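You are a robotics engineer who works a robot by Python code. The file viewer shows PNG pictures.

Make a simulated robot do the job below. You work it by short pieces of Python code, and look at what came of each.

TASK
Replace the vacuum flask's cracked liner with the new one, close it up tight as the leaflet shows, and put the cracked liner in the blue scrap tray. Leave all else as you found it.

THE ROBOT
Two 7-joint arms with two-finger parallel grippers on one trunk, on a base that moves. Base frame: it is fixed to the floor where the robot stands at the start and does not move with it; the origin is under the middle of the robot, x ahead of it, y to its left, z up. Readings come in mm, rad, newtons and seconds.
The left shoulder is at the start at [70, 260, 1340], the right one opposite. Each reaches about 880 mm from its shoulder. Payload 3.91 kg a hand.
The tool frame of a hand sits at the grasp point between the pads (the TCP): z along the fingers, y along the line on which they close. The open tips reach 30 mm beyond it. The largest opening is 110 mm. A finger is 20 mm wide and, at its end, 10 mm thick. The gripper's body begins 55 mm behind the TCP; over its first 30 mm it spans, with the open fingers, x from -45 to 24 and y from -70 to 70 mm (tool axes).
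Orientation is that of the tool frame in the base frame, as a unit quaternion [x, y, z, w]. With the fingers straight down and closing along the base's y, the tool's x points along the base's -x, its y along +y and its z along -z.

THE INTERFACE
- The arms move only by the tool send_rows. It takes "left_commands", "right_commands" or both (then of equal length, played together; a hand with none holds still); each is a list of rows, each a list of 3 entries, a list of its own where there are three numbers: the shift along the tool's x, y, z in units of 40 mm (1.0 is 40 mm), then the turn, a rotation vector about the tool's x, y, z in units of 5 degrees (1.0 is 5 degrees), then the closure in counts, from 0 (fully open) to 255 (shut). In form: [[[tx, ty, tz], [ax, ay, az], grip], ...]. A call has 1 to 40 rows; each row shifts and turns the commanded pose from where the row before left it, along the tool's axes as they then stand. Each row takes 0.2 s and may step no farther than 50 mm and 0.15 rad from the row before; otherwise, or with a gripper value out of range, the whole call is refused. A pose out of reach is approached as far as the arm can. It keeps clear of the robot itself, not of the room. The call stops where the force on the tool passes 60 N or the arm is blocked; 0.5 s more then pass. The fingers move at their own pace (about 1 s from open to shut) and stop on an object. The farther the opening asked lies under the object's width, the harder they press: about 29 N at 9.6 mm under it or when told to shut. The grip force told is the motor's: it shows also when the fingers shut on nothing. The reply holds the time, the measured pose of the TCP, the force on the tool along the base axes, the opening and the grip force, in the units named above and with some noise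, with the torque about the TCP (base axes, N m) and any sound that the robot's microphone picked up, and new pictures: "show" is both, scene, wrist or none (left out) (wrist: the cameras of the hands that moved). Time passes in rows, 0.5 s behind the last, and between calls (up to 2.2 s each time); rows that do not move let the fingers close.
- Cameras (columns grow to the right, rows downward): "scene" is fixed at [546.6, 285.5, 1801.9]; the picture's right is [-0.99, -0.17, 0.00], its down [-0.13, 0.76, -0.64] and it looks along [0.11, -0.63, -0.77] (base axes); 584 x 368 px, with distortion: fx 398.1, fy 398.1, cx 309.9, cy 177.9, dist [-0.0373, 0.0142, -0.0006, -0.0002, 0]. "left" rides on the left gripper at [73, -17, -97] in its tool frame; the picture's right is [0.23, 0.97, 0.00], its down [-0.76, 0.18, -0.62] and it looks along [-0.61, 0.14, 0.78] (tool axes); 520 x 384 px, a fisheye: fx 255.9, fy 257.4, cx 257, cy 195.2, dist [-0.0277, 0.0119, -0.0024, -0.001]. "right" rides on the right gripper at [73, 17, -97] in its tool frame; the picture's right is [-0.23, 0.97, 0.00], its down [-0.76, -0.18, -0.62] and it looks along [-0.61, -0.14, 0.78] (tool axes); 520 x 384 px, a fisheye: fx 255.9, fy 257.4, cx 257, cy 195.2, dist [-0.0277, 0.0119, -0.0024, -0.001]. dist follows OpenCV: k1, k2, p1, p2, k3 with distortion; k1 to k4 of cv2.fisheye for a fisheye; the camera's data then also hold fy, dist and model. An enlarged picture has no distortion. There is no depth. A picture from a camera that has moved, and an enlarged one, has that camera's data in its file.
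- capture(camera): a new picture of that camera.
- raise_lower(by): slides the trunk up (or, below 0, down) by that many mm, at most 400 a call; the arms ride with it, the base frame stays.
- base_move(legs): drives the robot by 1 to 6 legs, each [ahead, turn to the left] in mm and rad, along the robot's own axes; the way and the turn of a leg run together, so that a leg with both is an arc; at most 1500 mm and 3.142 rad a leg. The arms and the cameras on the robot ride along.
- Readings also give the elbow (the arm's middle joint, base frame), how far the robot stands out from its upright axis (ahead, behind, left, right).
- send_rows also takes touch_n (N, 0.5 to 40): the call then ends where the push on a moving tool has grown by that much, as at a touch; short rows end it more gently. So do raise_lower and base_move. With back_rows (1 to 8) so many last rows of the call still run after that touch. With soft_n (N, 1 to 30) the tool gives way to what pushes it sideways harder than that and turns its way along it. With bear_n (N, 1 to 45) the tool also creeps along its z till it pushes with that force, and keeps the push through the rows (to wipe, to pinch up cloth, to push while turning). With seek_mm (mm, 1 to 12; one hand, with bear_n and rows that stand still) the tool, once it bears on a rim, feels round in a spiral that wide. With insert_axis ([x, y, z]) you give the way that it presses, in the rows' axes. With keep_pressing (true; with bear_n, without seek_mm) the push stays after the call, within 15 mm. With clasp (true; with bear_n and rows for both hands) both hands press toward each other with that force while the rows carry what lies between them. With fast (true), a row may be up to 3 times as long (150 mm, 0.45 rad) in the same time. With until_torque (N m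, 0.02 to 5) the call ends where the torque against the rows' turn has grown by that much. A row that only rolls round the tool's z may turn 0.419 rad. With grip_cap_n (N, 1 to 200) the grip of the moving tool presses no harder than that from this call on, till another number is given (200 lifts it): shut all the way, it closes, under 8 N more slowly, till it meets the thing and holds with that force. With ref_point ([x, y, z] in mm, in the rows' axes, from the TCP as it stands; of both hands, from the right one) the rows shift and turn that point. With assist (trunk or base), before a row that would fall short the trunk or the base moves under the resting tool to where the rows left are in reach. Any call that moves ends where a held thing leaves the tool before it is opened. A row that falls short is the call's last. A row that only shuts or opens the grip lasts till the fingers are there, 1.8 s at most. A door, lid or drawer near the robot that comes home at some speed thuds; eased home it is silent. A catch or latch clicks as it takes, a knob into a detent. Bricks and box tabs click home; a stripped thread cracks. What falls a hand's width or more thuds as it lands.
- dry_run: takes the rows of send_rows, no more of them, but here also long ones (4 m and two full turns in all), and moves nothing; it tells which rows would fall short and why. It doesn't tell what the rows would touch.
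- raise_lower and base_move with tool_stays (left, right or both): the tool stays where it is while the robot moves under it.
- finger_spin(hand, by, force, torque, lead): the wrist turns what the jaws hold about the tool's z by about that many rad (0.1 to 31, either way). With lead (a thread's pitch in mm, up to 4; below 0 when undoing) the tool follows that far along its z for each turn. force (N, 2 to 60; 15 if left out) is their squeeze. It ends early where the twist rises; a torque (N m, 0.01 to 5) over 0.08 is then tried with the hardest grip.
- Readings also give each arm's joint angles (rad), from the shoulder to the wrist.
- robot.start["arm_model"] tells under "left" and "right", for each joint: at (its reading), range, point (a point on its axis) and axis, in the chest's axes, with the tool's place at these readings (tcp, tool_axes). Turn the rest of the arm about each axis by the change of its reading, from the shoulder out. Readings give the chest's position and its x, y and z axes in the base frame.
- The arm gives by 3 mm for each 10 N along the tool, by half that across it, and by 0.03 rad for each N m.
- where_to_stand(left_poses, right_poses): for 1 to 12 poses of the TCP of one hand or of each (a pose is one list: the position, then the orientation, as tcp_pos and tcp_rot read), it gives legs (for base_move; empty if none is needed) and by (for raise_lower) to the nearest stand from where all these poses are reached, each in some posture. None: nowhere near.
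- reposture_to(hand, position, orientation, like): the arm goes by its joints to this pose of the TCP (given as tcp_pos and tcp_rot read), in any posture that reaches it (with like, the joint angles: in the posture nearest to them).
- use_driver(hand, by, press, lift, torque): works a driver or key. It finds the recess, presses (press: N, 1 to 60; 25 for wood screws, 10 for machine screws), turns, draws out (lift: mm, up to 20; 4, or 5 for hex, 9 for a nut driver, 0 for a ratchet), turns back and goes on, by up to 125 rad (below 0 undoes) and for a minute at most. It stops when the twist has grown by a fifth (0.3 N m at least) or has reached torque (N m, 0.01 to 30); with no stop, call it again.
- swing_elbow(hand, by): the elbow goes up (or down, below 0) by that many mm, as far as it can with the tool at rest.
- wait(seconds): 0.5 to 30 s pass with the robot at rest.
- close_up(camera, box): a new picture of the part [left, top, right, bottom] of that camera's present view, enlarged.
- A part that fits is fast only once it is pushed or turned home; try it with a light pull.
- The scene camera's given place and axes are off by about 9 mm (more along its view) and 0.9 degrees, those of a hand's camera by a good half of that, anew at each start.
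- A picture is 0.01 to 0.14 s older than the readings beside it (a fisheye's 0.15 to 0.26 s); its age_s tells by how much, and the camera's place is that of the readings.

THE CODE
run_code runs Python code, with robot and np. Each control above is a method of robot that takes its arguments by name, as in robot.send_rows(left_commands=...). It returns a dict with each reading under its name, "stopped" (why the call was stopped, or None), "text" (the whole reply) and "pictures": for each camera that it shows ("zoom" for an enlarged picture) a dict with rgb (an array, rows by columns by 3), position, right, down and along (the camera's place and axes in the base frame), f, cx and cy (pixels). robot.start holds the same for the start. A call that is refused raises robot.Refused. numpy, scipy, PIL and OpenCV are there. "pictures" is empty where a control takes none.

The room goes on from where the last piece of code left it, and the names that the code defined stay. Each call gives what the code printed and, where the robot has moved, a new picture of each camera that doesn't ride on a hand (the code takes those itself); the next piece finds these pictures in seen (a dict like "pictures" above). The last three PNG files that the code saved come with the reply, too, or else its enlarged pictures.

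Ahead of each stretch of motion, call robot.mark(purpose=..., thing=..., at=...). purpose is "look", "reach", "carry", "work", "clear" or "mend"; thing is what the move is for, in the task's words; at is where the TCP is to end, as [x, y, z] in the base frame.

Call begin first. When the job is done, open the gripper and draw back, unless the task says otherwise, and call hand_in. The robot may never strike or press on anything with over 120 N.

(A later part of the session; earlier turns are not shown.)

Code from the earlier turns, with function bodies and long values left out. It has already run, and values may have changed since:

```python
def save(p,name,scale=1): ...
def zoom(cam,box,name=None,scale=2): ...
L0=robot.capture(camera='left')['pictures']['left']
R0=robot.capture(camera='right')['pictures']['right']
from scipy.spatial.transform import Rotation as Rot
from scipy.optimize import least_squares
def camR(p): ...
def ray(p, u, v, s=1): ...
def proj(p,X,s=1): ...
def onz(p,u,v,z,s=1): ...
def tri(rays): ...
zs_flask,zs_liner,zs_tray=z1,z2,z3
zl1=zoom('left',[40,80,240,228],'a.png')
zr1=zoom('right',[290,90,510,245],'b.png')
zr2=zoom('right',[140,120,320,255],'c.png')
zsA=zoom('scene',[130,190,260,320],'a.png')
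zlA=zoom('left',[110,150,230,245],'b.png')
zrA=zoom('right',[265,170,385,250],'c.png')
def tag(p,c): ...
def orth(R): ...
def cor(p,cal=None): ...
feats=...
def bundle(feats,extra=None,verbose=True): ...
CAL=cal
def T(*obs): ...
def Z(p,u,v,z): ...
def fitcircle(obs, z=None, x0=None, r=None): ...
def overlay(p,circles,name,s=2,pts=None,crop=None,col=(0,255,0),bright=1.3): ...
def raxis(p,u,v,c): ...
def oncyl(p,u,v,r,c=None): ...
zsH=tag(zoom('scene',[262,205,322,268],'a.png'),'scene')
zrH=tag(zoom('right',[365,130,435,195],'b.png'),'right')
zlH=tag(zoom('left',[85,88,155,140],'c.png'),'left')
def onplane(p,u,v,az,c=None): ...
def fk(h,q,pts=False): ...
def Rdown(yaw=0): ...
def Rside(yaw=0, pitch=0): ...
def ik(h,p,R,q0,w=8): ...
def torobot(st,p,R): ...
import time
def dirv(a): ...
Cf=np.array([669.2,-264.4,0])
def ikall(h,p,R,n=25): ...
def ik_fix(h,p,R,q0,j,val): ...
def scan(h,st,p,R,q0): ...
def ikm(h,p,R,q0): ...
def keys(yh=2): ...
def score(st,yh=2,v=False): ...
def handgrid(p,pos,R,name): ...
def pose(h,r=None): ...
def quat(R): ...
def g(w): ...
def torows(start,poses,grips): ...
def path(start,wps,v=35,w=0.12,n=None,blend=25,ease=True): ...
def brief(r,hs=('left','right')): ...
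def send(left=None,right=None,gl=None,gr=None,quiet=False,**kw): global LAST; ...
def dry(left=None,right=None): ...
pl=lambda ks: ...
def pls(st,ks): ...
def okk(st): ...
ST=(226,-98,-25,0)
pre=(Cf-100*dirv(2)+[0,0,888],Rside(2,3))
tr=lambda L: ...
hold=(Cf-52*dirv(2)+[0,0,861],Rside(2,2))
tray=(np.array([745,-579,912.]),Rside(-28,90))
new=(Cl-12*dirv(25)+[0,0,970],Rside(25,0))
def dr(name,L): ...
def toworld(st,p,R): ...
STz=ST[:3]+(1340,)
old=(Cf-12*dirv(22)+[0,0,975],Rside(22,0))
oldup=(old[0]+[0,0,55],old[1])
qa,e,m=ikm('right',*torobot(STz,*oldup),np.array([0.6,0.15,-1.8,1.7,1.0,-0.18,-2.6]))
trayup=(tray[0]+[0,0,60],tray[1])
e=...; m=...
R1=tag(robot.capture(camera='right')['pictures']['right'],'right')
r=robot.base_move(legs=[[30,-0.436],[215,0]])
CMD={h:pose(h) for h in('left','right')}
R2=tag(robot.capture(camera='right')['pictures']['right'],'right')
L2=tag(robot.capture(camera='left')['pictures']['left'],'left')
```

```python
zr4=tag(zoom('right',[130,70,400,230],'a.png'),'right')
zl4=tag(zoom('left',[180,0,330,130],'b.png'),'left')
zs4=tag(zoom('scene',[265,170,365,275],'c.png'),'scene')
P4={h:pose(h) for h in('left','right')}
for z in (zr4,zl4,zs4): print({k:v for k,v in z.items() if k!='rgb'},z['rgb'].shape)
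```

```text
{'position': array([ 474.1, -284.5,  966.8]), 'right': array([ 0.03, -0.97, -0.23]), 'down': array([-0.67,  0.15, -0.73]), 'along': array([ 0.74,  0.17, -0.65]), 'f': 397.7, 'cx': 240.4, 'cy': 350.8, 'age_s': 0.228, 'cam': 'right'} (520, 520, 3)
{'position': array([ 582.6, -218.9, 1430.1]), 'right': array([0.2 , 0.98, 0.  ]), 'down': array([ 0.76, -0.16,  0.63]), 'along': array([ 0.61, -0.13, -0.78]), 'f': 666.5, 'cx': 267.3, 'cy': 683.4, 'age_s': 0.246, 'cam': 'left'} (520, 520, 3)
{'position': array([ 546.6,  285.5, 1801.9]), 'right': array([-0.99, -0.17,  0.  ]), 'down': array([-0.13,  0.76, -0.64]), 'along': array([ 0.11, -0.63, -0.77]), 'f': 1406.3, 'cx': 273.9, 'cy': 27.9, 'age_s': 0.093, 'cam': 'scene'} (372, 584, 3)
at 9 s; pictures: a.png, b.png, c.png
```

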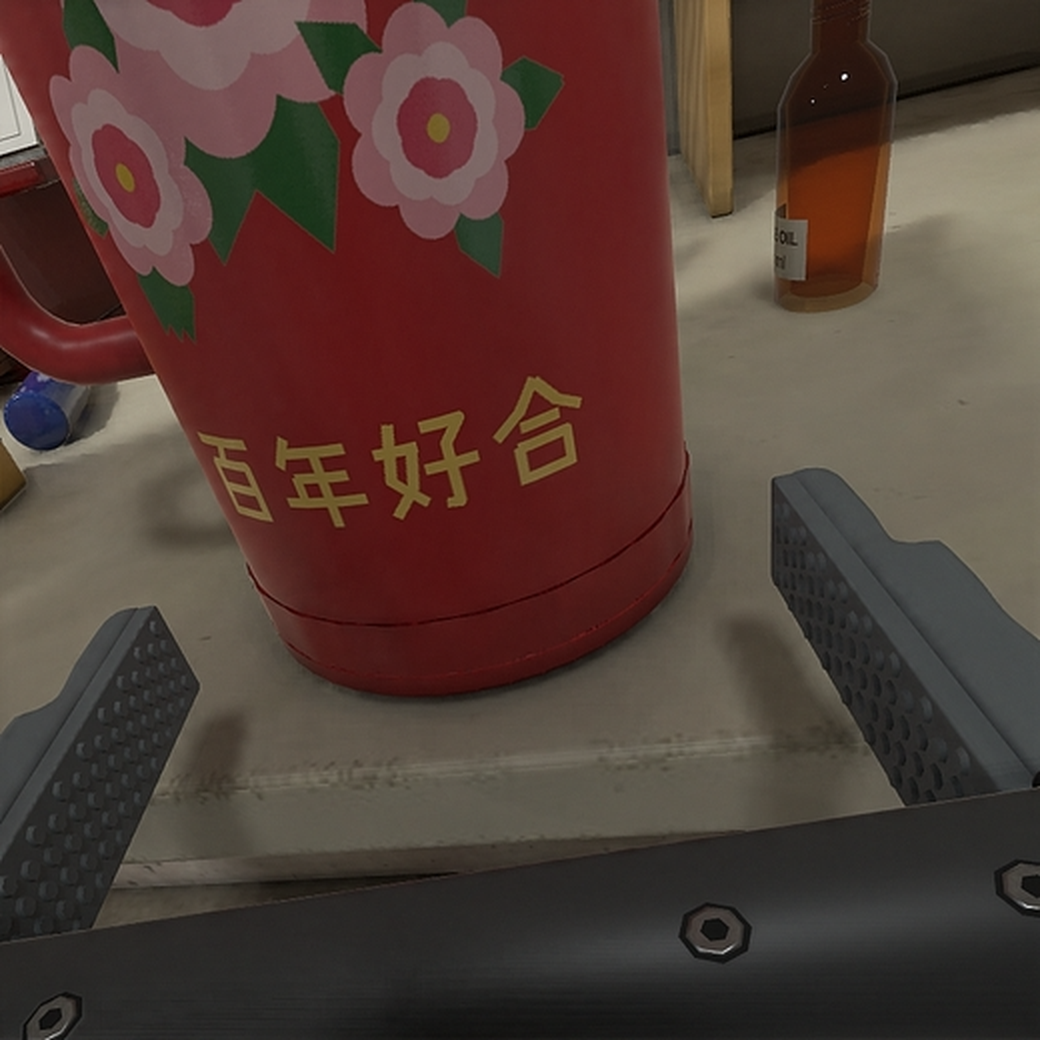

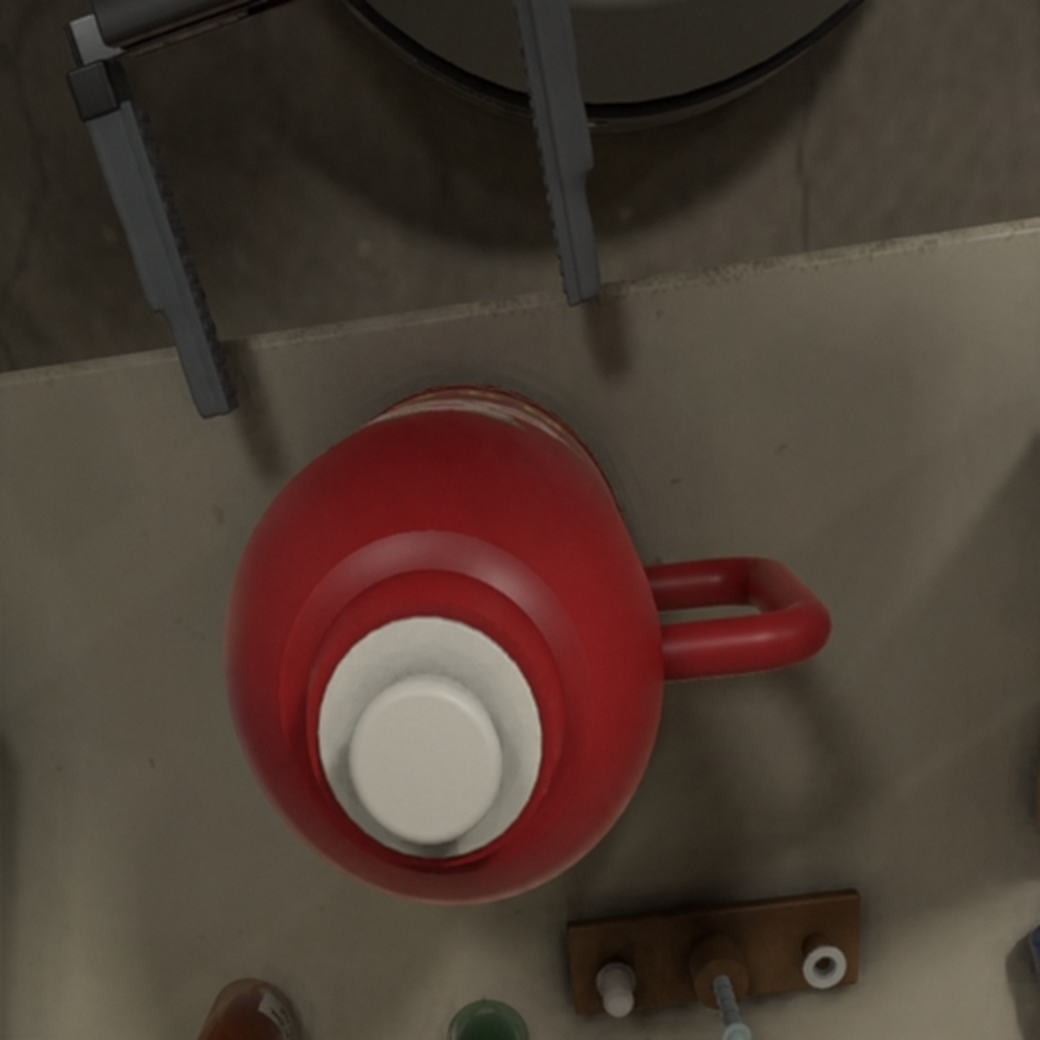

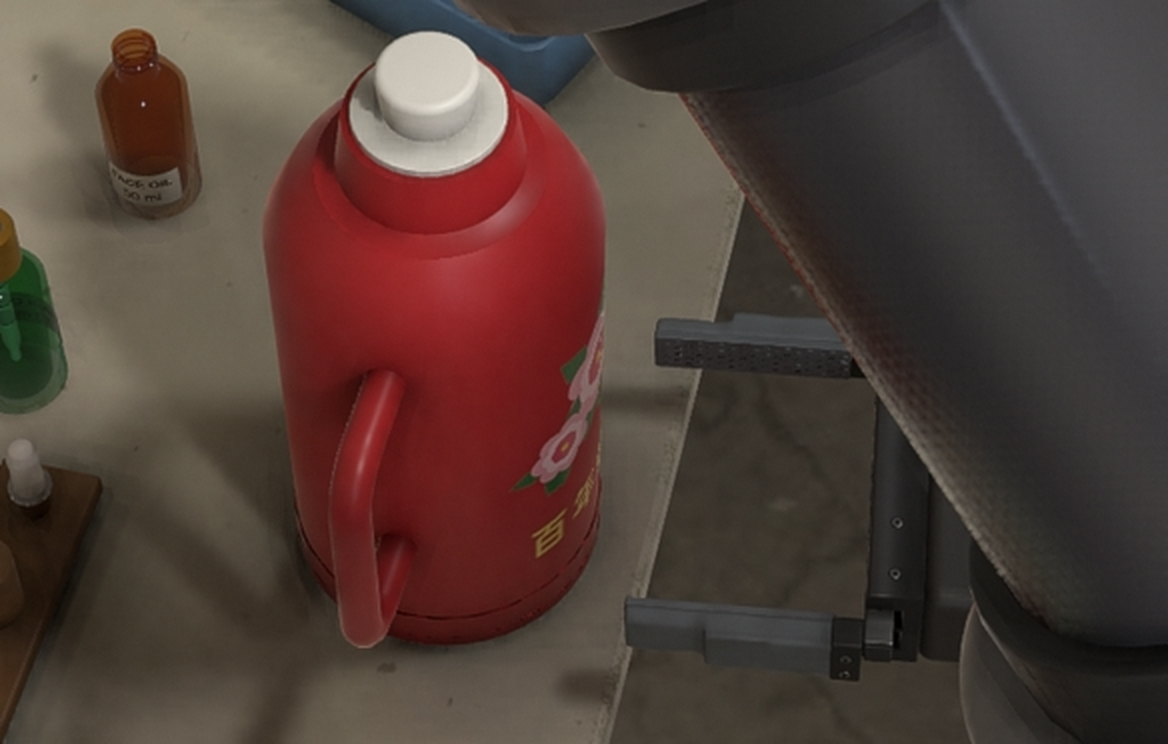

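```python
feats['flower']=(0,[(zs_flask,712,483),(zlH,443,616),(zr4,125,177),(zs4,565,447)])
feats['flower2']=(0,[(zr4,438,127),(zlH,183,526)])
feats['s12']=(1,[(zs_flask,525,716),(zl4,676,481),(zrH,117,158)])
feats['s13']=(1,[(zr2,805,385),(zl4,152,762),(zr4,963,402)])
feats['s14']=(1,[(zr2,914,188),(zl4,218,514),(zlH,168,390)])
feats['wring']=(0,[(zsA,753,429),(zlA,429,411),(zl4,824,966)])
feats['stop']=(0,[(zs_flask,567,90),(zl4,425,765),(zs4,427,72)])
for k in('pip','c2'): feats.pop(k,None)
pR,RR_=P4['right']; pL0,RL0=pose('left',robot.start); pR0,RR0=pose('right',robot.start)
hw=9.3
known=[(zr4,pR+RR_@[hw,-55,30],157,606),(zr4,pR+RR_@[-hw,-55,30],199,686),(zr4,pR+RR_@[hw,55,30],772,477),(zr4,pR+RR_@[-hw,55,30],772,582),
 (zs4,pR+RR_@[hw,55,30],655,337),(zs4,pR+RR_@[-hw,55,30],655,364),(zs4,pR+RR_@[hw,-55,30],626,598),(zl4,pR+RR_@[hw,55,30],229,412),(zl4,pR+RR_@[hw,-55,30],569,305),
 (zl1,pL0+RL0@[hw,-55,30],720,464),(zl1,pL0+RL0@[-hw,-55,30],726,580),(L0,pL0+RL0@[hw,55,30],706,325),(L0,pL0+RL0@[-hw,55,30],681,377),
 (zr2,pR0+RR0@[hw,-55,30],136,404),(zr2,pR0+RR0@[-hw,-55,30],214,542)]
def kerr(cal,p,X,u,v):
    o,d=ray(cor(p,cal),u,v,2); return np.cross(X-o,d)
def extra(cal,zt,X): return np.concatenate([kerr(cal,*k)/0.8 for k in known])
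cal,zt,XX=bundle(feats,extra)
for k in known: print(kerr(cal,*k))
```

```text
{'scene': array([ 2.89,  8.49, 17.72, -0.06,  0.59,  0.85]), 'left': array([ 3.95,  0.88, 15.32,  0.04, -0.23, -0.1 ]), 'right': array([ 2.27, -0.87, -0.29,  0.24,  0.66, -0.1 ])} 853.3635171513367
mouth [ 673.82   -5.21 1078.13] [[-0.9, 0.6], [-0.5, 0.3], [0.0, -0.1]]
ycap [1048.86 -210.31  873.05] [[-0.0, 0.6], [-0.3, 0.1]]
wring [ 826.94 -145.99  886.45] [[-0.0, -0.4], [0.8, 1.5], [-0.6, -0.7]]
btip [938.95 -21.69 866.33] [[-0.2, -1.2], [0.7, -0.3]]
s1 [973.02 -82.95 853.37] [[-0.3, -0.1], [0.0, -0.2]]
s2 [999.84 -81.07 853.37] [[-0.1, 0.2], [-0.1, -0.1]]
s3 [970.89 -24.78 853.36] [[0.2, 0.3], [-0.2, 0.2]]
s4 [1023.58 -173.73  853.37] [[-0.2, 0.7], [-0.4, -0.1]]
s5 [1066.04 -249.07  853.36] [[0.1, -0.0], [0.0, 0.1]]
otop [ 812.57 -392.41  943.79] [[-0.7, -1.3], [0.2, -0.4]]
s6 [ 945.78 -652.67  853.34] [[3.2, 1.7], [0.0, 1.0]]
s7 [ 586.35 -519.44  853.3 ] [[1.5, -1.3], [1.0, -0.3], [-0.5, 0.3]]
s8 [ 618.02 -454.7   853.38] [[0.0, -2.2], [-0.4, -0.9], [0.2, 0.4]]
s9 [ 878.81 -440.48  853.36] [[0.2, -0.4], [0.2, 0.1]]
bcap [775.1  -32.68 906.37] [[0.6, 0.5], [-0.0, 0.1]]
flower [ 617.67 -226.68  959.29] [[0.9, 2.6], [2.2, -1.1], [0.2, -0.2], [0.1, 1.3]]
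c1 [ 845.13 -128.55  862.33] [[0.0, 0.1], [-0.0, 0.0]]
s10 [ 576.23 -610.55  853.36] [[1.0, -0.1], [0.1, 0.1]]
s11 [ 570.68 -601.48  853.36] [[0.6, 0.4], [-0.0, 0.1]]
flower2 [ 612.56 -275.4   955.34] [[0.1, -0.1], [1.2, -0.4]]
s12 [ 652.91 -180.2   853.4 ] [[65.8, 35.1], [-0.6, 1.5], [0.4, -0.7]]
s13 [ 702.88 -397.58  853.45] [[-1.6, -0.1], [-0.2, 0.1], [-0.3, 0.2]]
s14 [ 629.05 -342.42  853.32] [[1.4, 0.2], [0.3, 0.9], [-1.6, -2.7]]
stop [ 664.55 -256.73 1116.44] [[4.1, 1.1], [0.1, 0.8], [3.0, 0.7]]
[ 0.15 -0.65 -0.49]
[ 0.28 -0.52 -0.09]
[-0.39 -0.78 -0.35]
[-0.12  0.6  -0.38]
[ 0.15  0.89 -0.59]
[-0.01  0.54 -0.36]
[ 1.35  0.73 -0.33]
[-1.39 -2.78  0.53]
[-0.5  -2.99 -0.05]
[ 0.1   0.31 -0.07]
[0.13 0.08 0.06]
[ 0.06 -0.29 -0.14]
[ 0.17 -0.23 -0.02]
[ 0.26  0.41 -0.11]
[ 0.29 -0.14  0.27]
at 9 s; pictures: none, as the robot has not moved
```

```python
feats['s12']=(1,[(zl4,676,481),(zrH,117,158)])
def bundle(feats,extra=None,verbose=True):
    names=list(feats)
    X0=[tri([ray(cor(p),u,v,2) for p,u,v in feats[n][1]])[0] for n in names]
    def unpack(x): return {'scene':x[:6],'left':x[6:12],'right':x[12:18]},x[18],x[19:].reshape(-1,3)
    def res(x):
        cal,zt,X=unpack(x); r=[]
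        r+=list(cal['scene']/np.array([7,7,20,.7,.7,.7]))
        for c in('left','right'): r+=list(cal[c]/np.array([4,4,12,.4,.4,.4]))
        cache={}
        for n,P in zip(names,X):
            for p,u,v in feats[n][1]:
                if id(p) not in cache: cache[id(p)]=cor(p,cal)
                e=(proj(cache[id(p)],P,2)[0]-[u,v]); r+=list(e/(2*p['f'])/0.0015)
            if feats[n][0]: r.append((P[2]-zt)/0.3)
        if extra: r+=list(extra(cal,zt,dict(zip(names,X))))
        return np.array(r)
    x0=np.r_[CAL['scene'],CAL['left'],CAL['right'],850,np.ravel(X0)]
    s=least_squares(res,x0,loss='soft_l1')
    cal,zt,X=unpack(s.x)
    print(cal,zt)
    if verbose:
        for n,P in zip(names,X): print(n,P,[np.round(proj(cor(p,cal),P,2)[0]-[u,v],1).tolist() for p,u,v in feats[n][1]])
    return cal,zt,dict(zip(names,X))
cal,zt,XX=bundle(feats,extra)
for k in known: print(kerr(cal,*k), proj(cor(k[0],cal),k[1],2)[0]-k[2:])
CAL=cal; ZT=zt
seamobs=[(zr4,*q) for q in [(248,572),(275,602),(330,620),(390,625),(480,610),(570,580),(640,538),(680,495),(689,465)]]+[(zs4,*q) for q in [(300,535),(325,572),(420,617),(470,616),(520,601),(570,566),(595,525)]]
print('seam',fitcircle(seamobs,x0=[665,-258,58,872]))
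flobs=[(zl4,*q) for q in [(319,730),(345,655),(425,617),(505,650),(542,735),(515,820),(435,857),(350,820)]]+[(zs4,*q) for q in [(349,110),(360,145),(395,168),(430,173),(475,162),(502,135),(507,105)]]
print('flange',fitcircle(flobs,x0=[665,-258,25,1100]))
print('neck bottom',fitcircle([(zl4,*q) for q in [(305,700),(335,615),(435,571),(530,615),(565,705)]]+[(zs4,*q) for q in [(336,165),(360,210),(400,230),(440,234),(490,218),(520,185)]],x0=[665,-258,30,1078]))
print('knob top',fitcircle([(zl4,*q) for q in [(349,760),(370,820),(425,843),(480,820),(501,765)]]+[(zs4,*q) for q in [(376,72),(390,43),(427,31),(463,43),(478,72)]],x0=[665,-258,16,1118]))
```

```text
{'scene': array([ 2.59, 10.69, 20.39,  0.04,  0.59,  0.74]), 'left': array([ 3.9 ,  1.06, 15.26,  0.13, -0.2 , -0.14]), 'right': array([ 2.06, -0.67, -0.24,  0.28,  0.72, -0.17])} 853.806156844362
mouth [ 673.17   -5.04 1078.24] [[-0.4, 0.9], [-0.5, 0.3], [0.0, -0.1]]
ycap [1047.14 -209.47  873.4 ] [[-0.0, 0.7], [-0.4, 0.1]]
wring [ 826.05 -145.71  886.52] [[-0.1, -0.0], [0.6, 1.5], [-0.6, -0.7]]
btip [936.97 -21.36 867.13] [[-0.1, -0.7], [0.5, -0.2]]
s1 [971.27 -82.51 853.81] [[-0.4, 0.3], [-0.2, -0.3]]
s2 [997.99 -80.61 853.81] [[-0.2, 0.6], [-0.4, -0.1]]
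s3 [969.04 -24.5  853.81] [[-0.0, 0.8], [-0.5, 0.1]]
s4 [1021.82 -173.    853.81] [[-0.2, 1.0], [-0.6, -0.0]]
s5 [1064.25 -248.11  853.8 ] [[0.2, 0.1], [-0.1, 0.2]]
otop [ 812.38 -391.89  943.63] [[-0.8, -1.5], [0.2, -0.5]]
s6 [ 945.2  -651.48  853.79] [[4.0, 1.7], [0.1, 1.2]]
s7 [ 586.12 -519.15  853.77] [[3.5, -1.2], [0.8, -0.4], [-0.4, 0.5]]
s8 [ 617.71 -454.39  853.81] [[1.5, -2.1], [-0.4, -0.9], [0.2, 0.6]]
s9 [ 878.11 -439.73  853.8 ] [[0.7, -0.6], [0.3, 0.2]]
bcap [773.97 -32.68 906.9 ] [[1.0, 0.8], [-0.0, 0.1]]
flower [ 617.41 -226.59  959.19] [[1.8, 2.9], [2.8, -0.8], [0.3, -0.3], [0.9, 1.5]]
c1 [ 843.98 -128.2   862.67] [[0.1, 0.6], [-0.3, 0.1]]
s10 [ 576.27 -610.14  853.8 ] [[2.6, 0.2], [0.1, 0.3]]
s11 [ 570.72 -601.08  853.8 ] [[2.2, 0.6], [0.0, 0.3]]
flower2 [ 612.19 -275.25  955.32] [[0.1, -0.1], [1.8, -0.6]]
s12 [ 651.93 -180.01  853.81] [[-0.5, 0.9], [0.9, -2.0]]
s13 [ 702.27 -397.3   853.89] [[-1.9, -0.2], [-0.3, 0.4], [-0.3, 0.3]]
s14 [ 628.48 -342.19  853.78] [[1.4, -0.1], [0.4, 1.2], [-2.1, -2.7]]
stop [ 664.58 -256.84 1115.09] [[4.7, 1.3], [0.1, 1.0], [3.6, 0.8]]
[ 0.11 -0.52 -0.4 ] [-0.85  3.55]
[ 0.25 -0.4  -0.03] [1.09 2.16]
[-0.35 -0.76 -0.28] [-2.12  5.32]
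[-0.08  0.62 -0.33] [-2.31 -3.2 ]
[ 0.12  0.73 -0.49] [-2.29 -0.62]
[-0.09  0.39 -0.26] [-1.25  0.08]
[ 1.16  0.71 -0.33] [-1.77 -3.64]
[-1.33 -2.19  0.41] [ 1.64 -9.55]
[-0.42 -2.29 -0.04] [-0.06 -9.77]
[ 0.05  0.29 -0.08] [-0.34  2.19]
[0.11 0.06 0.05] [-0.9   0.26]
[ 0.07 -0.21 -0.08] [ 0.09 -0.83]
[ 0.18 -0.14  0.03] [-0.45 -0.66]
[ 0.17  0.27 -0.08] [-0.38  3.03]
[ 0.23 -0.26  0.31] [-3.77 -1.85]
seam (array([ 666.17, -257.43,   57.74,  875.59]), array([ 0.8,  0.7,  0.3,  0.8, -0.2,  0. , -0.1,  0. , -0.3,  0.5,  0.2, -0.7, -1. , -0.9, -0.1, -0.1]))
flange (array([ 665.19, -256.89,   25.05, 1096.71]), array([ 0.1,  0.6,  0.8,  0.8,  0.1, -0.4, -0.7,  0.3,  0.4,  0.4, -0.1, -0.4, -0.2, -0.6, -1.2]))
neck bottom (array([ 665.16, -257.06,   31.18, 1074.  ]), array([ 0.1,  0.4,  0.1,  0.6, -0.3, -0.2,  0.1,  0. ,  0.2, -0.1, -1. ]))
knob top (array([ 665.55, -257.19,   15.79, 1115.52]), array([ 0.4,  0.2, -0.8, -0.4,  0.7,  0. ,  0.5,  0.2, -0.4, -0.4]))
at 9 s; pictures: none, as the robot has not moved
```

```python
print('edge',[Z(zl4,u,v,ZT) for u,v in [(5,374),(480,302),(1030,219)]],[Z(zr4,u,v,ZT) for u,v in [(200,790),(800,745)]])
C=np.array([665.6,-257.2]); Cf=np.r_[C,0]
h1=oncyl(zs4,387,380,57.3); print('handle az',np.degrees(np.arctan2(*(h1[:2]-C)[::-1])),h1, [Z(zl4,u,v,1020) for u,v in [(665,652),(815,628)]])
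YH=2; RH=Rside(YH,2.5)
YL=-6
pr=Cf-63*dirv(YH)+[0,0,870.5]; plft=np.array([665.3,-257.1,1160])
Rp=path(CMD['right'],[(pr,RH)],n=7); Lp=path(CMD['left'],[(plft,Rdown(YL))],n=7)
dry(left=Lp,right=Rp)
robot.mark(purpose='reach',thing="vacuum flask's base and stopper",at=pr.tolist())
r=send(left=Lp,right=Rp,gl=g(56),gr=0)
zr5=tag(zoom('right',[130,70,400,230],'a.png'),'right'); zl5=tag(zoom('left',[150,40,370,230],'b.png'),'left'); P5={h:pose(h) for h in('left','right')}
```

```text
edge [array([ 575.08, -399.16,  853.81]), array([ 589.33, -236.46,  853.81]), array([604.98, -58.75, 853.81])] [array([ 590.81, -196.14,  853.81]), array([ 579.86, -319.7 ,  853.81])]
handle az 84.39436054743877 [ 671.2  -200.17 1028.56] [array([ 672.01, -199.  , 1020.  ]), array([ 674.43, -159.22, 1020.  ])]
every row is in reach
t 11.0 stopped None
  left [ 667.  -257.  1158.7] F [0.3, 0.2, -0.1] M [0.01, -0.01, 0.02] w 55.9 gf 0.1 q [ 2.15  0.03 -2.11  1.85 -0.93  0.43 -2.59]
  right [ 605.8 -260.7  866.9] F [-0.1, 0.0, 0.1] M [-0.02, -0.01, 0.02] w 110.0 gf 0.2 q [ 0.25  0.25 -1.61  1.49  1.06 -0.11 -2.73]
  > left joints allow a turn about the tool's z of: [0.524, -5.585]
  > right joints allow a turn about the tool's z of: [6.109, -0.349]
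at 11 s; pictures: scene, a.png, b.png
```

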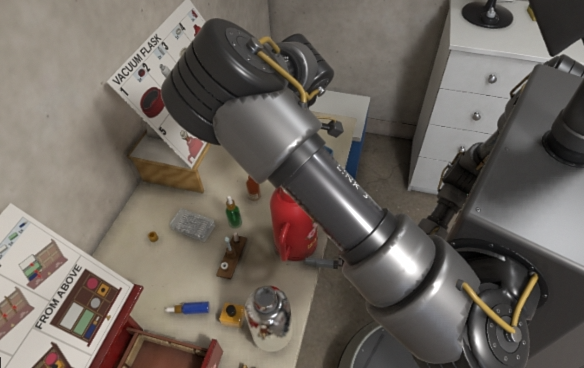

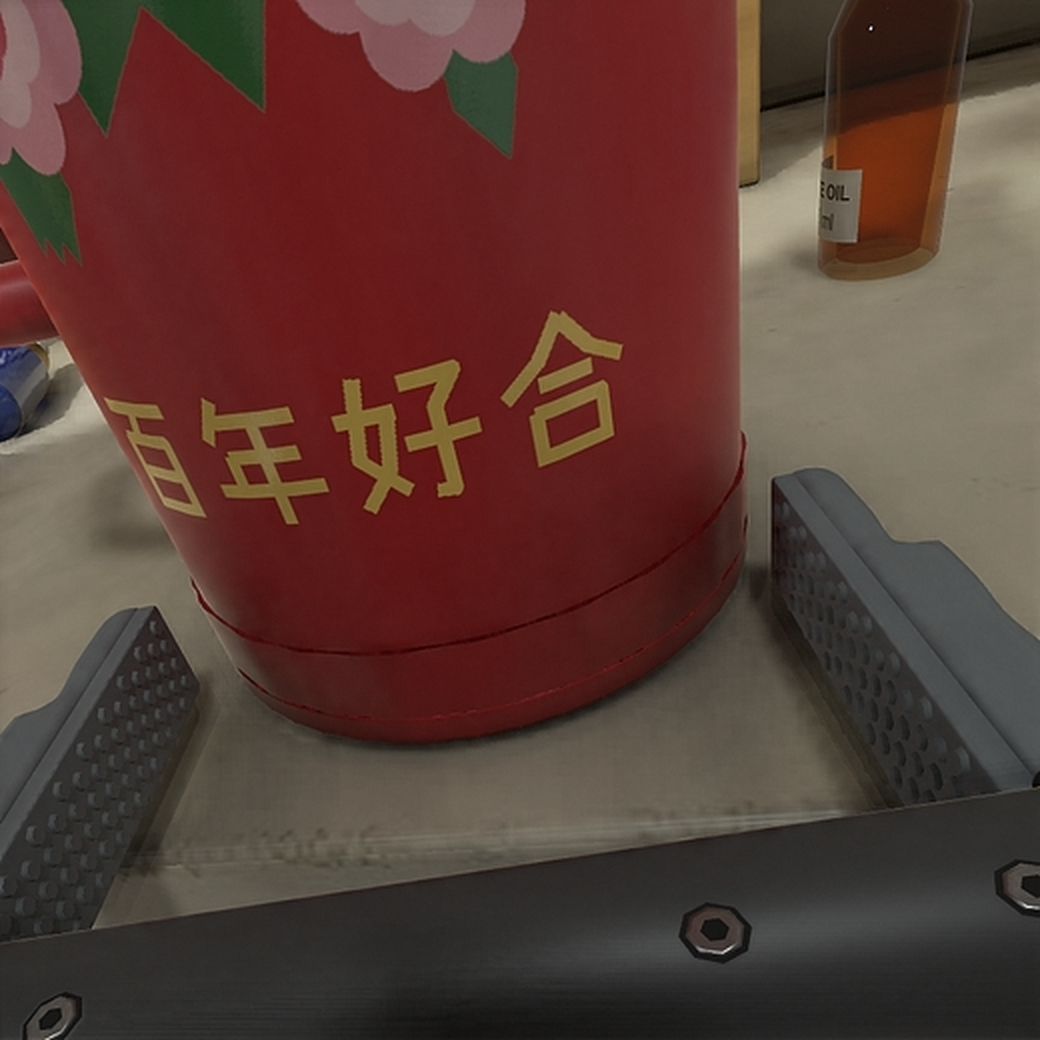

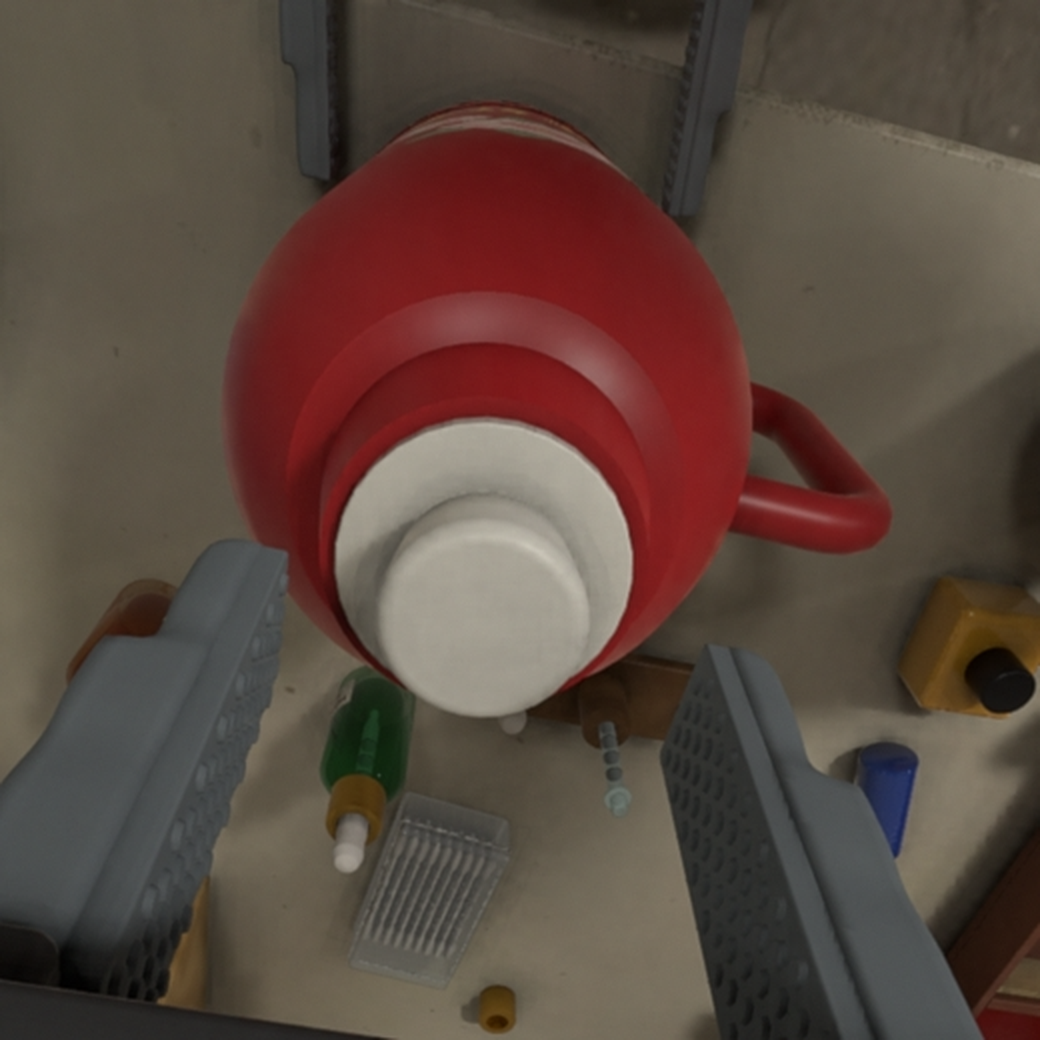

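```python
zs5=tag(zoom('scene',[265,215,355,280],'c.png'),'scene')
print(r['chest position'],r['chest axes'],r['left_tcp_rot'],r['right_tcp_rot'],quat(RH),quat(Rdown(YL)))
rr=robot.close_up(camera='right',box=[130,70,400,230]); print(rr.keys())
feats2={k:(f,[o for o in obs if o[0] is not zr4 and o[0] is not zl4]) for k,(f,obs) in feats.items()}
feats2['s13'][1].append((zl5,116,352)); feats2['s14'][1].append((zl5,256,138))
feats2['stop'][1].append((zl5,484,620)); feats2['ycap'][1].append((zl5,497,1017)); feats2['bcap'][1].append((zl5,1004,684))
feats2['leaf']=(0,[(zr5,264,110),(zlH,318,518)])
feats2['bai']=(0,[(zr5,106,398),(zlH,619,602),(zsH,825,440)])
feats2={k:v for k,v in feats2.items() if len(v[1])>1}
pR,RR_=P5['right']; pL,RL=P5['left']
known=[(zr5,pR+RR_@[hw,-55,30],157,606),(zr5,pR+RR_@[-hw,-55,30],199,686),(zr5,pR+RR_@[hw,55,30],772,477),(zr5,pR+RR_@[-hw,55,30],772,582),
 (zl5,pR+RR_@[hw,55,30],330,181),(zl5,pR+RR_@[hw,-55,30],668,212),
 (zl5,pL+RL@[hw,-28,30],287,552),(zl5,pL+RL@[hw,28,30],707,645),(zl5,pL+RL@[-hw,28,30],660,757),
 (zl1,pL0+RL0@[hw,-55,30],720,464),(zl1,pL0+RL0@[-hw,-55,30],726,580),(L0,pL0+RL0@[hw,55,30],706,325),(L0,pL0+RL0@[-hw,55,30],681,377),
 (zr2,pR0+RR0@[hw,-55,30],136,404),(zr2,pR0+RR0@[-hw,-55,30],214,542)]
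def extra(cal,zt,X): return np.concatenate([kerr(cal,*k)/0.5 for k in known])
cal,zt,XX=bundle(feats2,extra)
for k in known: print(kerr(cal,*k), proj(cor(k[0],cal),k[1],2)[0]-k[2:])
```

```text
[224.3, -96.5, 1340.5] [[0.9076, -0.4198, -0.0001], [0.4198, 0.9076, -0.0001], [0.0001, 0.0, 1.0]] [0.053, 0.999, 0.001, -0.003] [0.725, 0.013, 0.689, -0.013] [0.7222539425294854, 0.012606989461513304, 0.6914077349944551, -0.012068566906200071] [0.05233595624294384, 0.9986295347545739, 0.0, 0.0]
dict_keys(['stopped', 'text', '1.55 times; it has an f, cx and cy of its own', 'pictures'])
{'scene': array([ 1.07,  8.88, 15.  , -0.07,  0.51,  0.49]), 'left': array([ 2.92,  0.52, 15.55,  0.14,  0.03, -0.32]), 'right': array([ 3.18,  1.24,  0.9 ,  0.33,  0.5 , -0.45])} 847.5720761415081
mouth [ 675.28   -4.43 1075.  ] [[1.1, -0.2], [0.2, 0.3], [-0.0, 0.0]]
ycap [1052.96 -208.4   866.74] [[1.9, 1.9], [0.9, -2.4], [-0.5, 2.3]]
wring [ 830.61 -145.95  879.95] [[-0.0, -0.6], [0.3, -0.1]]
btip [942.11 -19.42 860.93] [[-0.2, -1.4], [0.9, -0.3]]
s1 [976.87 -80.95 847.58] [[-0.4, -0.3], [0.1, -0.4]]
s2 [1003.82  -78.88  847.58] [[-0.3, 0.0], [-0.0, -0.2]]
s3 [974.4  -22.39 847.57] [[-0.0, 0.1], [-0.1, -0.0]]
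s4 [1028.2  -172.01  847.58] [[-0.3, 0.6], [-0.4, -0.2]]
s5 [1071.27 -247.55  847.57] [[0.1, -0.1], [0.1, 0.0]]
otop [ 817.17 -393.04  939.85] [[-1.0, -1.8], [0.2, -0.6]]
s6 [ 953.81 -656.38  847.56] [[1.5, -1.2], [0.3, 0.3]]
s7 [ 590.16 -523.2   847.55] [[0.9, -0.4], [0.5, -0.1], [-0.2, 0.2]]
s8 [ 621.72 -457.63  847.62] [[-0.6, -1.4], [-1.5, -1.0], [0.6, 0.4]]
s9 [ 884.69 -441.93  847.58] [[-1.1, -1.0], [0.1, -0.6]]
bcap [776.65 -31.67 901.27] [[3.5, 0.3], [0.1, -0.7], [-0.3, 1.3]]
flower [ 620.39 -228.35  955.1 ] [[0.4, 1.0], [-0.2, 0.0], [-0.4, -0.3]]
c1 [ 848.3  -127.61  856.99] [[-0.0, -0.1], [0.0, -0.0]]
s10 [ 580.35 -615.61  847.57] [[0.8, -0.0], [0.0, 0.1]]
s11 [ 574.69 -606.42  847.57] [[0.5, 0.6], [-0.0, 0.1]]
s13 [ 708.04 -398.66  847.56] [[-0.2, 1.1], [0.2, -0.4]]
s14 [ 633.05 -343.95  847.56] [[0.7, 2.0], [2.8, 1.5], [-0.8, -1.2]]
stop [ 668.97 -257.4  1113.86] [[0.4, 0.2], [-0.4, -0.2], [0.0, -0.0]]
leaf [ 612.75 -258.17  940.07] [[-0.0, 0.0], [-0.7, 0.4]]
bai [ 629.93 -217.83  912.81] [[-0.1, 0.1], [-10.2, 0.1], [-55.4, 33.4]]
[ 0.19 -0.36 -0.08] [0.73 2.2 ]
[ 0.33 -0.27  0.2 ] [2.17 1.24]
[-0.19 -1.27  0.24] [1.56 7.94]
[0.08 0.01 0.11] [ 0.78 -0.19]
[-0.22 -1.46  0.18] [ 0.77 -5.33]
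[0.59 0.26 0.09] [-1.96  0.65]
[-0.52 -0.62 -0.12] [ 4.47 -4.5 ]
[ 0.78 -0.67  0.19] [-4.99 -5.8 ]
[ 0.62 -1.18  0.07] [-2.82 -8.57]
[-0.26  0.43 -0.28] [2.32 3.87]
[-0.1   0.29 -0.17] [0.91 2.15]
[-0.65  0.32 -0.12] [1.84 1.87]
[-0.43  0.43 -0.03] [0.9  1.85]
[-0.15 -1.72  0.95] [ -7.81 -17.26]
[-0.03 -2.21  1.29] [-10.56 -19.67]
at 11 s; pictures: c.png
```

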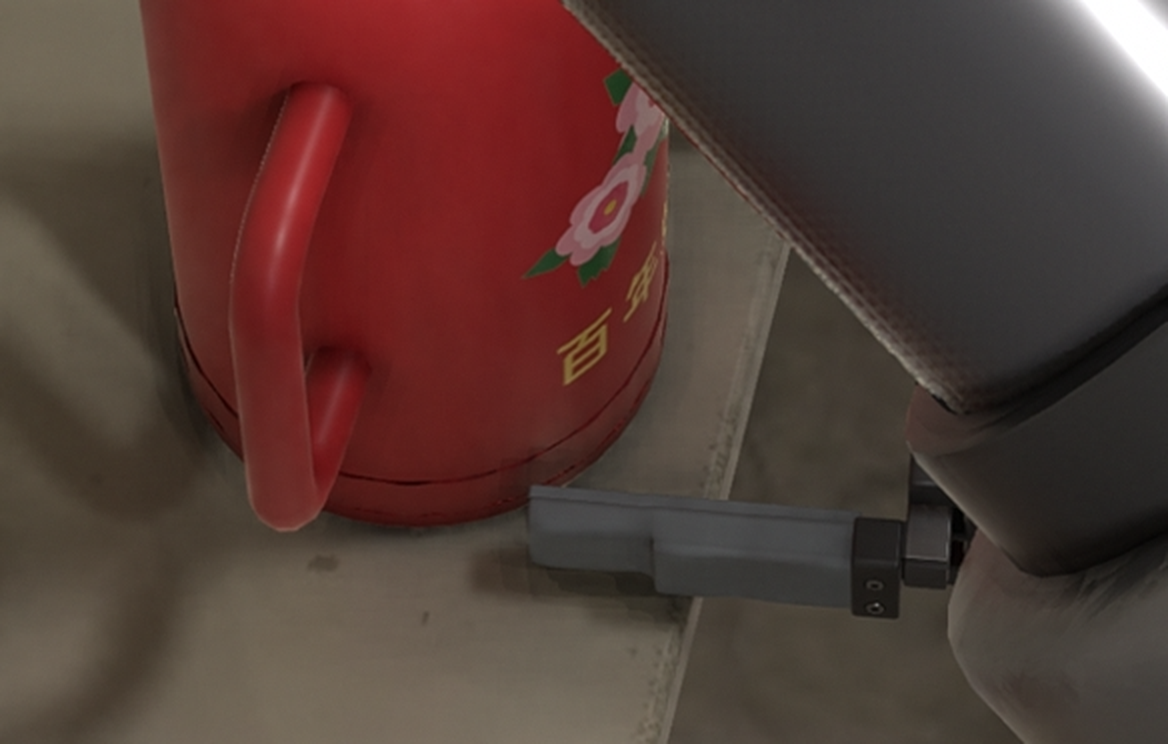

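```python
CMD={h:pose(h) for h in('left','right')}
p0=CMD['right'][0]
robot.mark(purpose='reach',thing="vacuum flask's base",at=[float(p0[0]),float(p0[1]),860.])
Rp=[(p0+[0,0,-0.8*i],RH) for i in range(1,16)]
r=send(right=Rp,touch_n=2.0); print(r['right_tcp_rot'])
zr6=tag(zoom('right',[130,70,400,230],'a.png'),'right'); P6={h:pose(h) for h in('left','right')}
```

```text
t 13.6 stopped stopped in row 11 (right hand): the force on the tool changed by as much as was asked; the commanded pose now lies on the row's line, as far along as the tool got
  right [ 604.3 -260.3  861. ] F [-0.3, -0.3, 0.5] M [-0.05, -0.01, -0.03] w 110.0 gf 0.1 q [ 0.24  0.24 -1.61  1.45  1.06 -0.08 -2.71]
  > right joints allow a turn about the tool's z of: [5.934, -0.349]
  > stopped in row 11 (right hand): the force on the tool changed by as much as was asked; the commanded pose now lies on the row's line, as far along as the tool got
[0.721, 0.013, 0.692, -0.013]
at 14 s; pictures: scene, a.png
```

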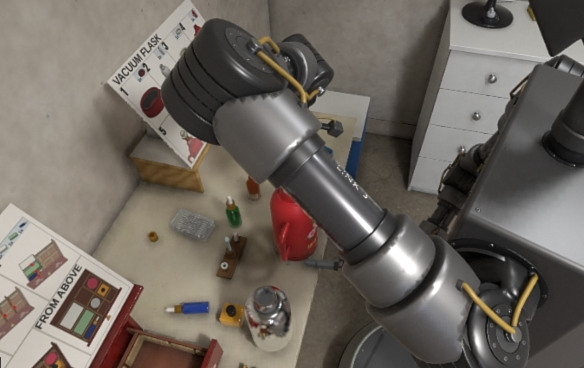

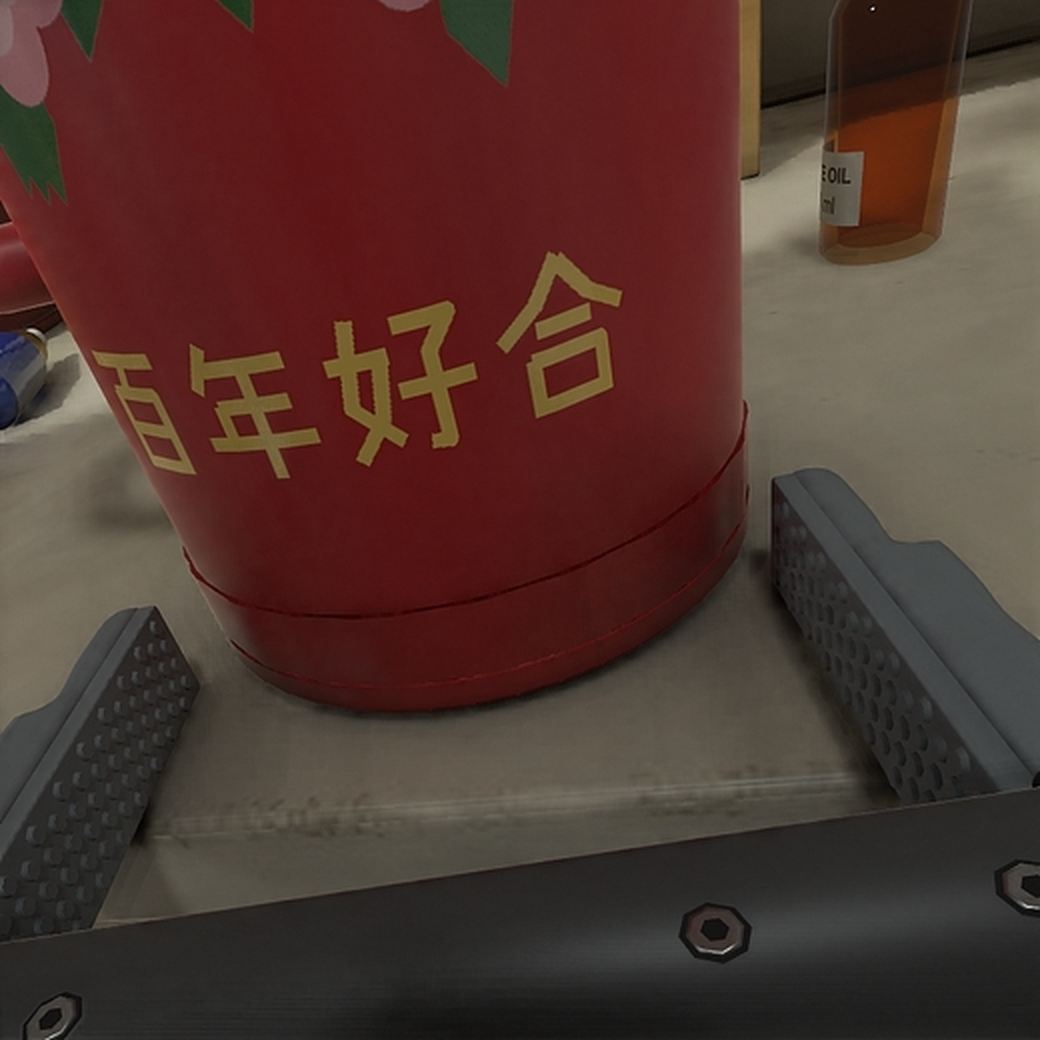

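```python
for z,(p,R) in [(zr5,P5['right']),(zl5,P5['left']),(zr6,P6['right']),(zr2,(pR0,RR0)),(zl1,(pL0,RL0))]:
    print(R.T@(z['position']-p), np.round((R.T@camR(z)).T,3).tolist())
def mount(h):
    s=1 if h=='right' else -1
    pos=np.array([73,17*s,-97.]); al=np.array([-0.6063,-0.1411*s,0.7826]); al/=np.linalg.norm(al)
    rt=np.array([-0.2267*s,0.974,0]); rt-=al*(rt@al); rt/=np.linalg.norm(rt)
    return pos,np.stack([rt,np.cross(al,rt),al],1)
print(mount('right'))
```

```text
[ 73.68  16.49 -95.04] [[-0.226, 0.974, 0.001], [-0.762, -0.176, -0.624], [-0.607, -0.142, 0.782]]
[  73.29  -18.02 -100.19] [[0.229, 0.973, -0.001], [-0.761, 0.178, -0.623], [-0.606, 0.143, 0.782]]
[ 73.7   16.09 -94.46] [[-0.229, 0.973, -0.001], [-0.761, -0.18, -0.623], [-0.607, -0.142, 0.782]]
[ 71.1   16.91 -96.63] [[-0.23, 0.973, -0.005], [-0.761, -0.182, -0.622], [-0.606, -0.139, 0.783]]
[ 73.6  -18.   -98.54] [[0.227, 0.974, 0.002], [-0.762, 0.179, -0.622], [-0.606, 0.14, 0.783]]
(array([ 73.,  17., -97.]), array([[-0.23, -0.76, -0.61],
       [ 0.97, -0.18, -0.14],
       [-0.  , -0.62,  0.78]]))
at 14 s; pictures: none, as the robot has not moved
```

```python
def sid(p): return (p['cam'],tuple(np.round(p['position'],1)))
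def toolcam(p,cal=None):
    pos,Rm=mount(p['cam']); q=dict(p); q['position']=pos; q['right'],q['down'],q['along']=Rm.T
    return cor(q,cal)
fing=[(zr5,[1,-55,30],157,606),(zr5,[-1,-55,30],199,686),(zr5,[1,55,30],772,477),(zr5,[-1,55,30],772,582),(zr2,[1,-55,30],136,404),(zr2,[-1,-55,30],214,542),
 (zl5,[1,-28,30],287,552),(zl5,[1,28,30],707,645),(zl5,[-1,28,30],660,757),(zl1,[1,-55,30],720,464),(zl1,[-1,-55,30],726,580),(L0,[1,55,30],706,325),(L0,[-1,55,30],681,377)]
circ={'seam':[(zr5,*q) for q in [(193,585),(215,617),(270,644),(350,654),(450,645),(560,613),(650,570),(715,515),(743,465)]]+[(zr6,*q) for q in [(185,555),(210,585),(270,608),(350,617),(450,605),(560,575),(650,531),(715,480),(746,430)]]+[(zs5,*q) for q in [(180,325),(200,378),(235,420),(340,478),(410,483),(490,472),(580,437),(640,372),(663,310)]],
 'flange':[(zl5,*q) for q in [(335,560),(350,500),(400,442),(485,418),(570,446),(620,505),(633,565),(615,635),(355,630)]]+[(zs_flask,*q) for q in [(487,130),(497,165),(530,190),(570,196),(615,186),(645,160),(653,125)]],
 'neckb':[(zl5,*q) for q in [(322,490),(350,410),(410,360),(490,342),(570,363),(625,415),(650,490)]]+[(zs_flask,*q) for q in [(472,190),(490,230),(530,255),(575,262),(625,248),(660,218)]],
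 'knob':[(zl5,*q) for q in [(378,615),(395,675),(440,708),(485,716),(535,703),(575,668),(590,615)]]+[(zs_flask,*q) for q in [(513,95),(525,62),(565,48),(605,60),(622,92)]]}
feats2.pop('bai',None)
feats2['he']=(0,[(zr5,556,311),(zr6,553,253)]); feats2['hao']=(0,[(zr5,375,513),(zr6,368,465)])
sets=sorted({sid(o[0]) for f,obs in feats2.values() for o in obs if o[0]['cam']!='scene'}|{sid(zr6)})
def cor2(p,cal,dl):
    q=cor(p,cal); k=sid(p)
    if k in dl:
        d=dl[k]; q['position']=q['position']+d[:3]; R=Rot.from_rotvec(np.radians(d[3:])).as_matrix()@camR(q); q['right'],q['down'],q['along']=R.T
    return q
def full():
    names=list(feats2); X0=[tri([ray(cor(p),u,v,2) for p,u,v in feats2[n][1]])[0] for n in names]; ns=len(sets)
    def un(x):
        cal={'scene':x[:6],'left':x[6:12],'right':x[12:18]}; dl={k:x[18+6*i:24+6*i] for i,k in enumerate(sets)}; o=18+6*ns
        return cal,dl,x[o],x[o+1:o+3],x[o+3:o+11].reshape(4,2),x[o+11:].reshape(-1,3)
    def res(x,v=False):
        cal,dl,hw,c,rz,X=un(x); r=list(cal['scene']/[7,7,20,.7,.7,.7])
        for h in('left','right'): r+=list(cal[h]/[4,4,12,.4,.4,.4])
        for d in dl.values(): r+=list(d/[1.2,1.2,1.2,.12,.12,.12])
        r.append((hw-9.5)/0.7); cc={}
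        def Q(p):
            if id(p) not in cc: cc[id(p)]=cor2(p,cal,dl)
            return cc[id(p)]
        for n,P in zip(names,X):
            for p,u,v_ in feats2[n][1]: r+=list((proj(Q(p),P,2)[0]-[u,v_])/(2*p['f'])/0.0012)
            if feats2[n][0]: r.append((P[2]-850)/0.3)
        for p,P,u,v_ in fing:
            e=proj(toolcam(p,cal),[P[0]*hw,P[1],P[2]],2)[0]-[u,v_]; r+=list(e/(2*p['f'])/0.002)
            if v: print('f',e)
        for (n,obs),(rad,zz) in zip(circ.items(),rz):
            e=[np.linalg.norm(onz(Q(p),u,v_,zz,2)[:2]-c)-rad for p,u,v_ in obs]; r+=list(np.array(e)/0.5)
            if v: print(n,rad,zz,np.round(e,1))
        return np.array(r)
    x0=np.r_[CAL['scene'],CAL['left'],CAL['right'],np.zeros(6*ns),9.3,667,-257,58,872,25,1096,31,1074,16,1114,np.ravel(X0)]
    s=least_squares(res,x0,loss='soft_l1',max_nfev=30); res(s.x,True); cal,dl,hw,c,rz,X=un(s.x)
    print(cal,'hw',hw,'c',c); [print(k,v) for k,v in dl.items()]
    return cal,dl,c,dict(zip(names,X))
t=time.time(); cal,DL,c,XX=full(); print(time.time()-t); print({k:XX[k] for k in('mouth','stop','bcap','otop','wring','c1')})
```

```text
f [-1.53 -0.44]
f [1.16 0.5 ]
f [-0.19  2.96]
f [-0.73 -2.84]
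f [2.76 0.08]
f [ 0.4  -0.91]
f [3.37 0.74]
f [-1.34 -1.17]
f [-0.41 -0.92]
f [-0.4   0.37]
f [-1.24  1.55]
f [ 1.51 -0.74]
f [0.11 0.5 ]
seam 56.80726539801459 873.2027981348484 [-0.2 -0.2  0.   0.2  0.3 -0.1  0.1 -0.2 -0.2 -0.  -0.6 -0.8 -0.  -0.1  0.3 -0.  -0.2  0.  -0.2  0.4  0.3  0.3 -0.9 -1.   1.1  1.1  0.6]
flange 24.909828288541753 1096.3566615233497 [ 0.1 -0.2  0.1  0.1 -0.1 -0.2 -0.2  0.4  0.1 -0.4 -0.1  0.1 -0.2  0.2  0.3 -0.1]
neckb 30.608560401455794 1072.1725876666605 [ 0.1  0.1 -0.2 -0.1  0.2  0.2  0.  -0.3  0.  -0.   0.2 -0.1 -0.1]
knob 16.064960863174246 1115.2886796879861 [-0.1  0.3  0.2  0.1 -0.1 -0.   0.2 -0.1  0.4 -0.2 -0.6 -0.1]
{'scene': array([ 1.55,  7.11, 20.91, -0.14,  0.56,  0.43]), 'left': array([ 2.07,  0.98, 13.99,  0.09,  0.03, -0.24]), 'right': array([ 2.4 ,  0.12,  2.17,  0.28,  0.6 , -0.34])} hw 9.501673045198057 c [ 667.48 -257.81]
('left', (np.float64(380.1), np.float64(40.5), np.float64(1429.0))) [ 1.02 -0.63 -2.52 -0.03  0.07  0.  ]
('left', (np.float64(592.8), np.float64(-267.4), np.float64(1259.3))) [-1.93  0.49 -0.65  0.04 -0.03 -0.08]
('right', (np.float64(414.5), np.float64(-387.4), np.float64(1334.9))) [-0.31  0.18  0.28  0.03  0.03  0.05]
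('right', (np.float64(513.6), np.float64(-279.8), np.float64(938.5))) [-3.28  0.21  0.61 -0.01  0.02  0.04]
('right', (np.float64(515.3), np.float64(-280.6), np.float64(945.3))) [-2.56  0.27  0.53  0.03  0.    0.  ]
27.776742935180664
{'mouth': array([ 673.57,   -6.05, 1076.23]), 'stop': array([ 666.97, -257.79, 1114.43]), 'bcap': array([774.09, -33.35, 904.47]), 'otop': array([ 813.92, -392.26,  941.89]), 'wring': array([ 826.55, -145.99,  883.99]), 'c1': array([ 844.03, -127.81,  861.32])}
at 14 s; pictures: none, as the robot has not moved
```

```python
CAL=cal; ZT=850.
def hc(p,ps):
    pos,Rm=mount(p['cam']); P,R=ps; p['position']=P+R@pos; p['right'],p['down'],p['along']=(R@Rm).T; return p
hc(zr5,P5['right']); hc(zl5,P5['left']); hc(zr6,P6['right']); 
for p in(zl1,zlA,zlH,L0): hc(p,(pL0,RL0))
for p in(zr1,zr2,zrA,zrH,R0): hc(p,(pR0,RR0))
for zz in (872,873,874):
    print(zz,fitcircle([o for o in circ['seam'] if o[0] is zr6],z=zz,x0=[667,-257,57])[0],fitcircle([o for o in circ['seam'] if o[0] is zr5],z=zz,x0=[667,-257,57])[0])
print('bottom',fitcircle([(zr6,*q) for q in [(262,680),(330,705),(410,712),(500,700),(600,665),(690,605),(735,555)]],z=850.5,x0=[667,-257,57]))
print('shell tangents',[raxis(zr6,u,v,[667.5,-257.8]) for u,v in [(90,370),(175,535),(738,100),(743,390)]],'base tangents',[raxis(zr6,u,v,[667.5,-257.8]) for u,v in [(184,553),(212,612),(748,410),(749,490)]])
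for n,zz in(('flange',1096.4),('knob',1115.3),('neckb',1072.2)): print(n,fitcircle([o for o in circ[n] if o[0] is zl5],z=zz,x0=[667,-257,25])[0])
print(P6)
```

```text
872 [ 668.46 -259.28   56.66] [ 667.99 -258.83   56.5 ]
873 [ 666.03 -259.65   55.77] [ 665.82 -259.17   55.7 ]
874 [ 663.59 -260.02   54.89] [ 663.66 -259.51   54.9 ]
bottom (array([ 670.95, -258.19,   57.29]), array([-0. , -0.2,  0.2,  0.3, -0. , -0.6,  0.4]))
shell tangents [(54.6, 908.1), (54.9, 878.4), (-56.8, 919.3), (-57.2, 877.5)] base tangents [(55.0, 874.7), (55.5, 861.7), (-58.0, 873.9), (-58.2, 858.3)]
flange [ 668.58 -257.72   24.55]
knob [ 668.3  -257.76   15.82]
neckb [ 668.67 -257.68   30.27]
{'left': (array([ 666.9, -257. , 1159. ]), array([[-0.99,  0.11, -0.01],
       [ 0.11,  0.99,  0.  ],
       [ 0.01,  0.  , -1.  ]])), 'right': (array([ 604.3, -260.3,  861. ]), array([[ 0.04,  0.04,  1.  ],
       [ 0.  , -1.  ,  0.04],
       [ 1.  , -0.  , -0.04]]))}
at 14 s; pictures: none, as the robot has not moved
```

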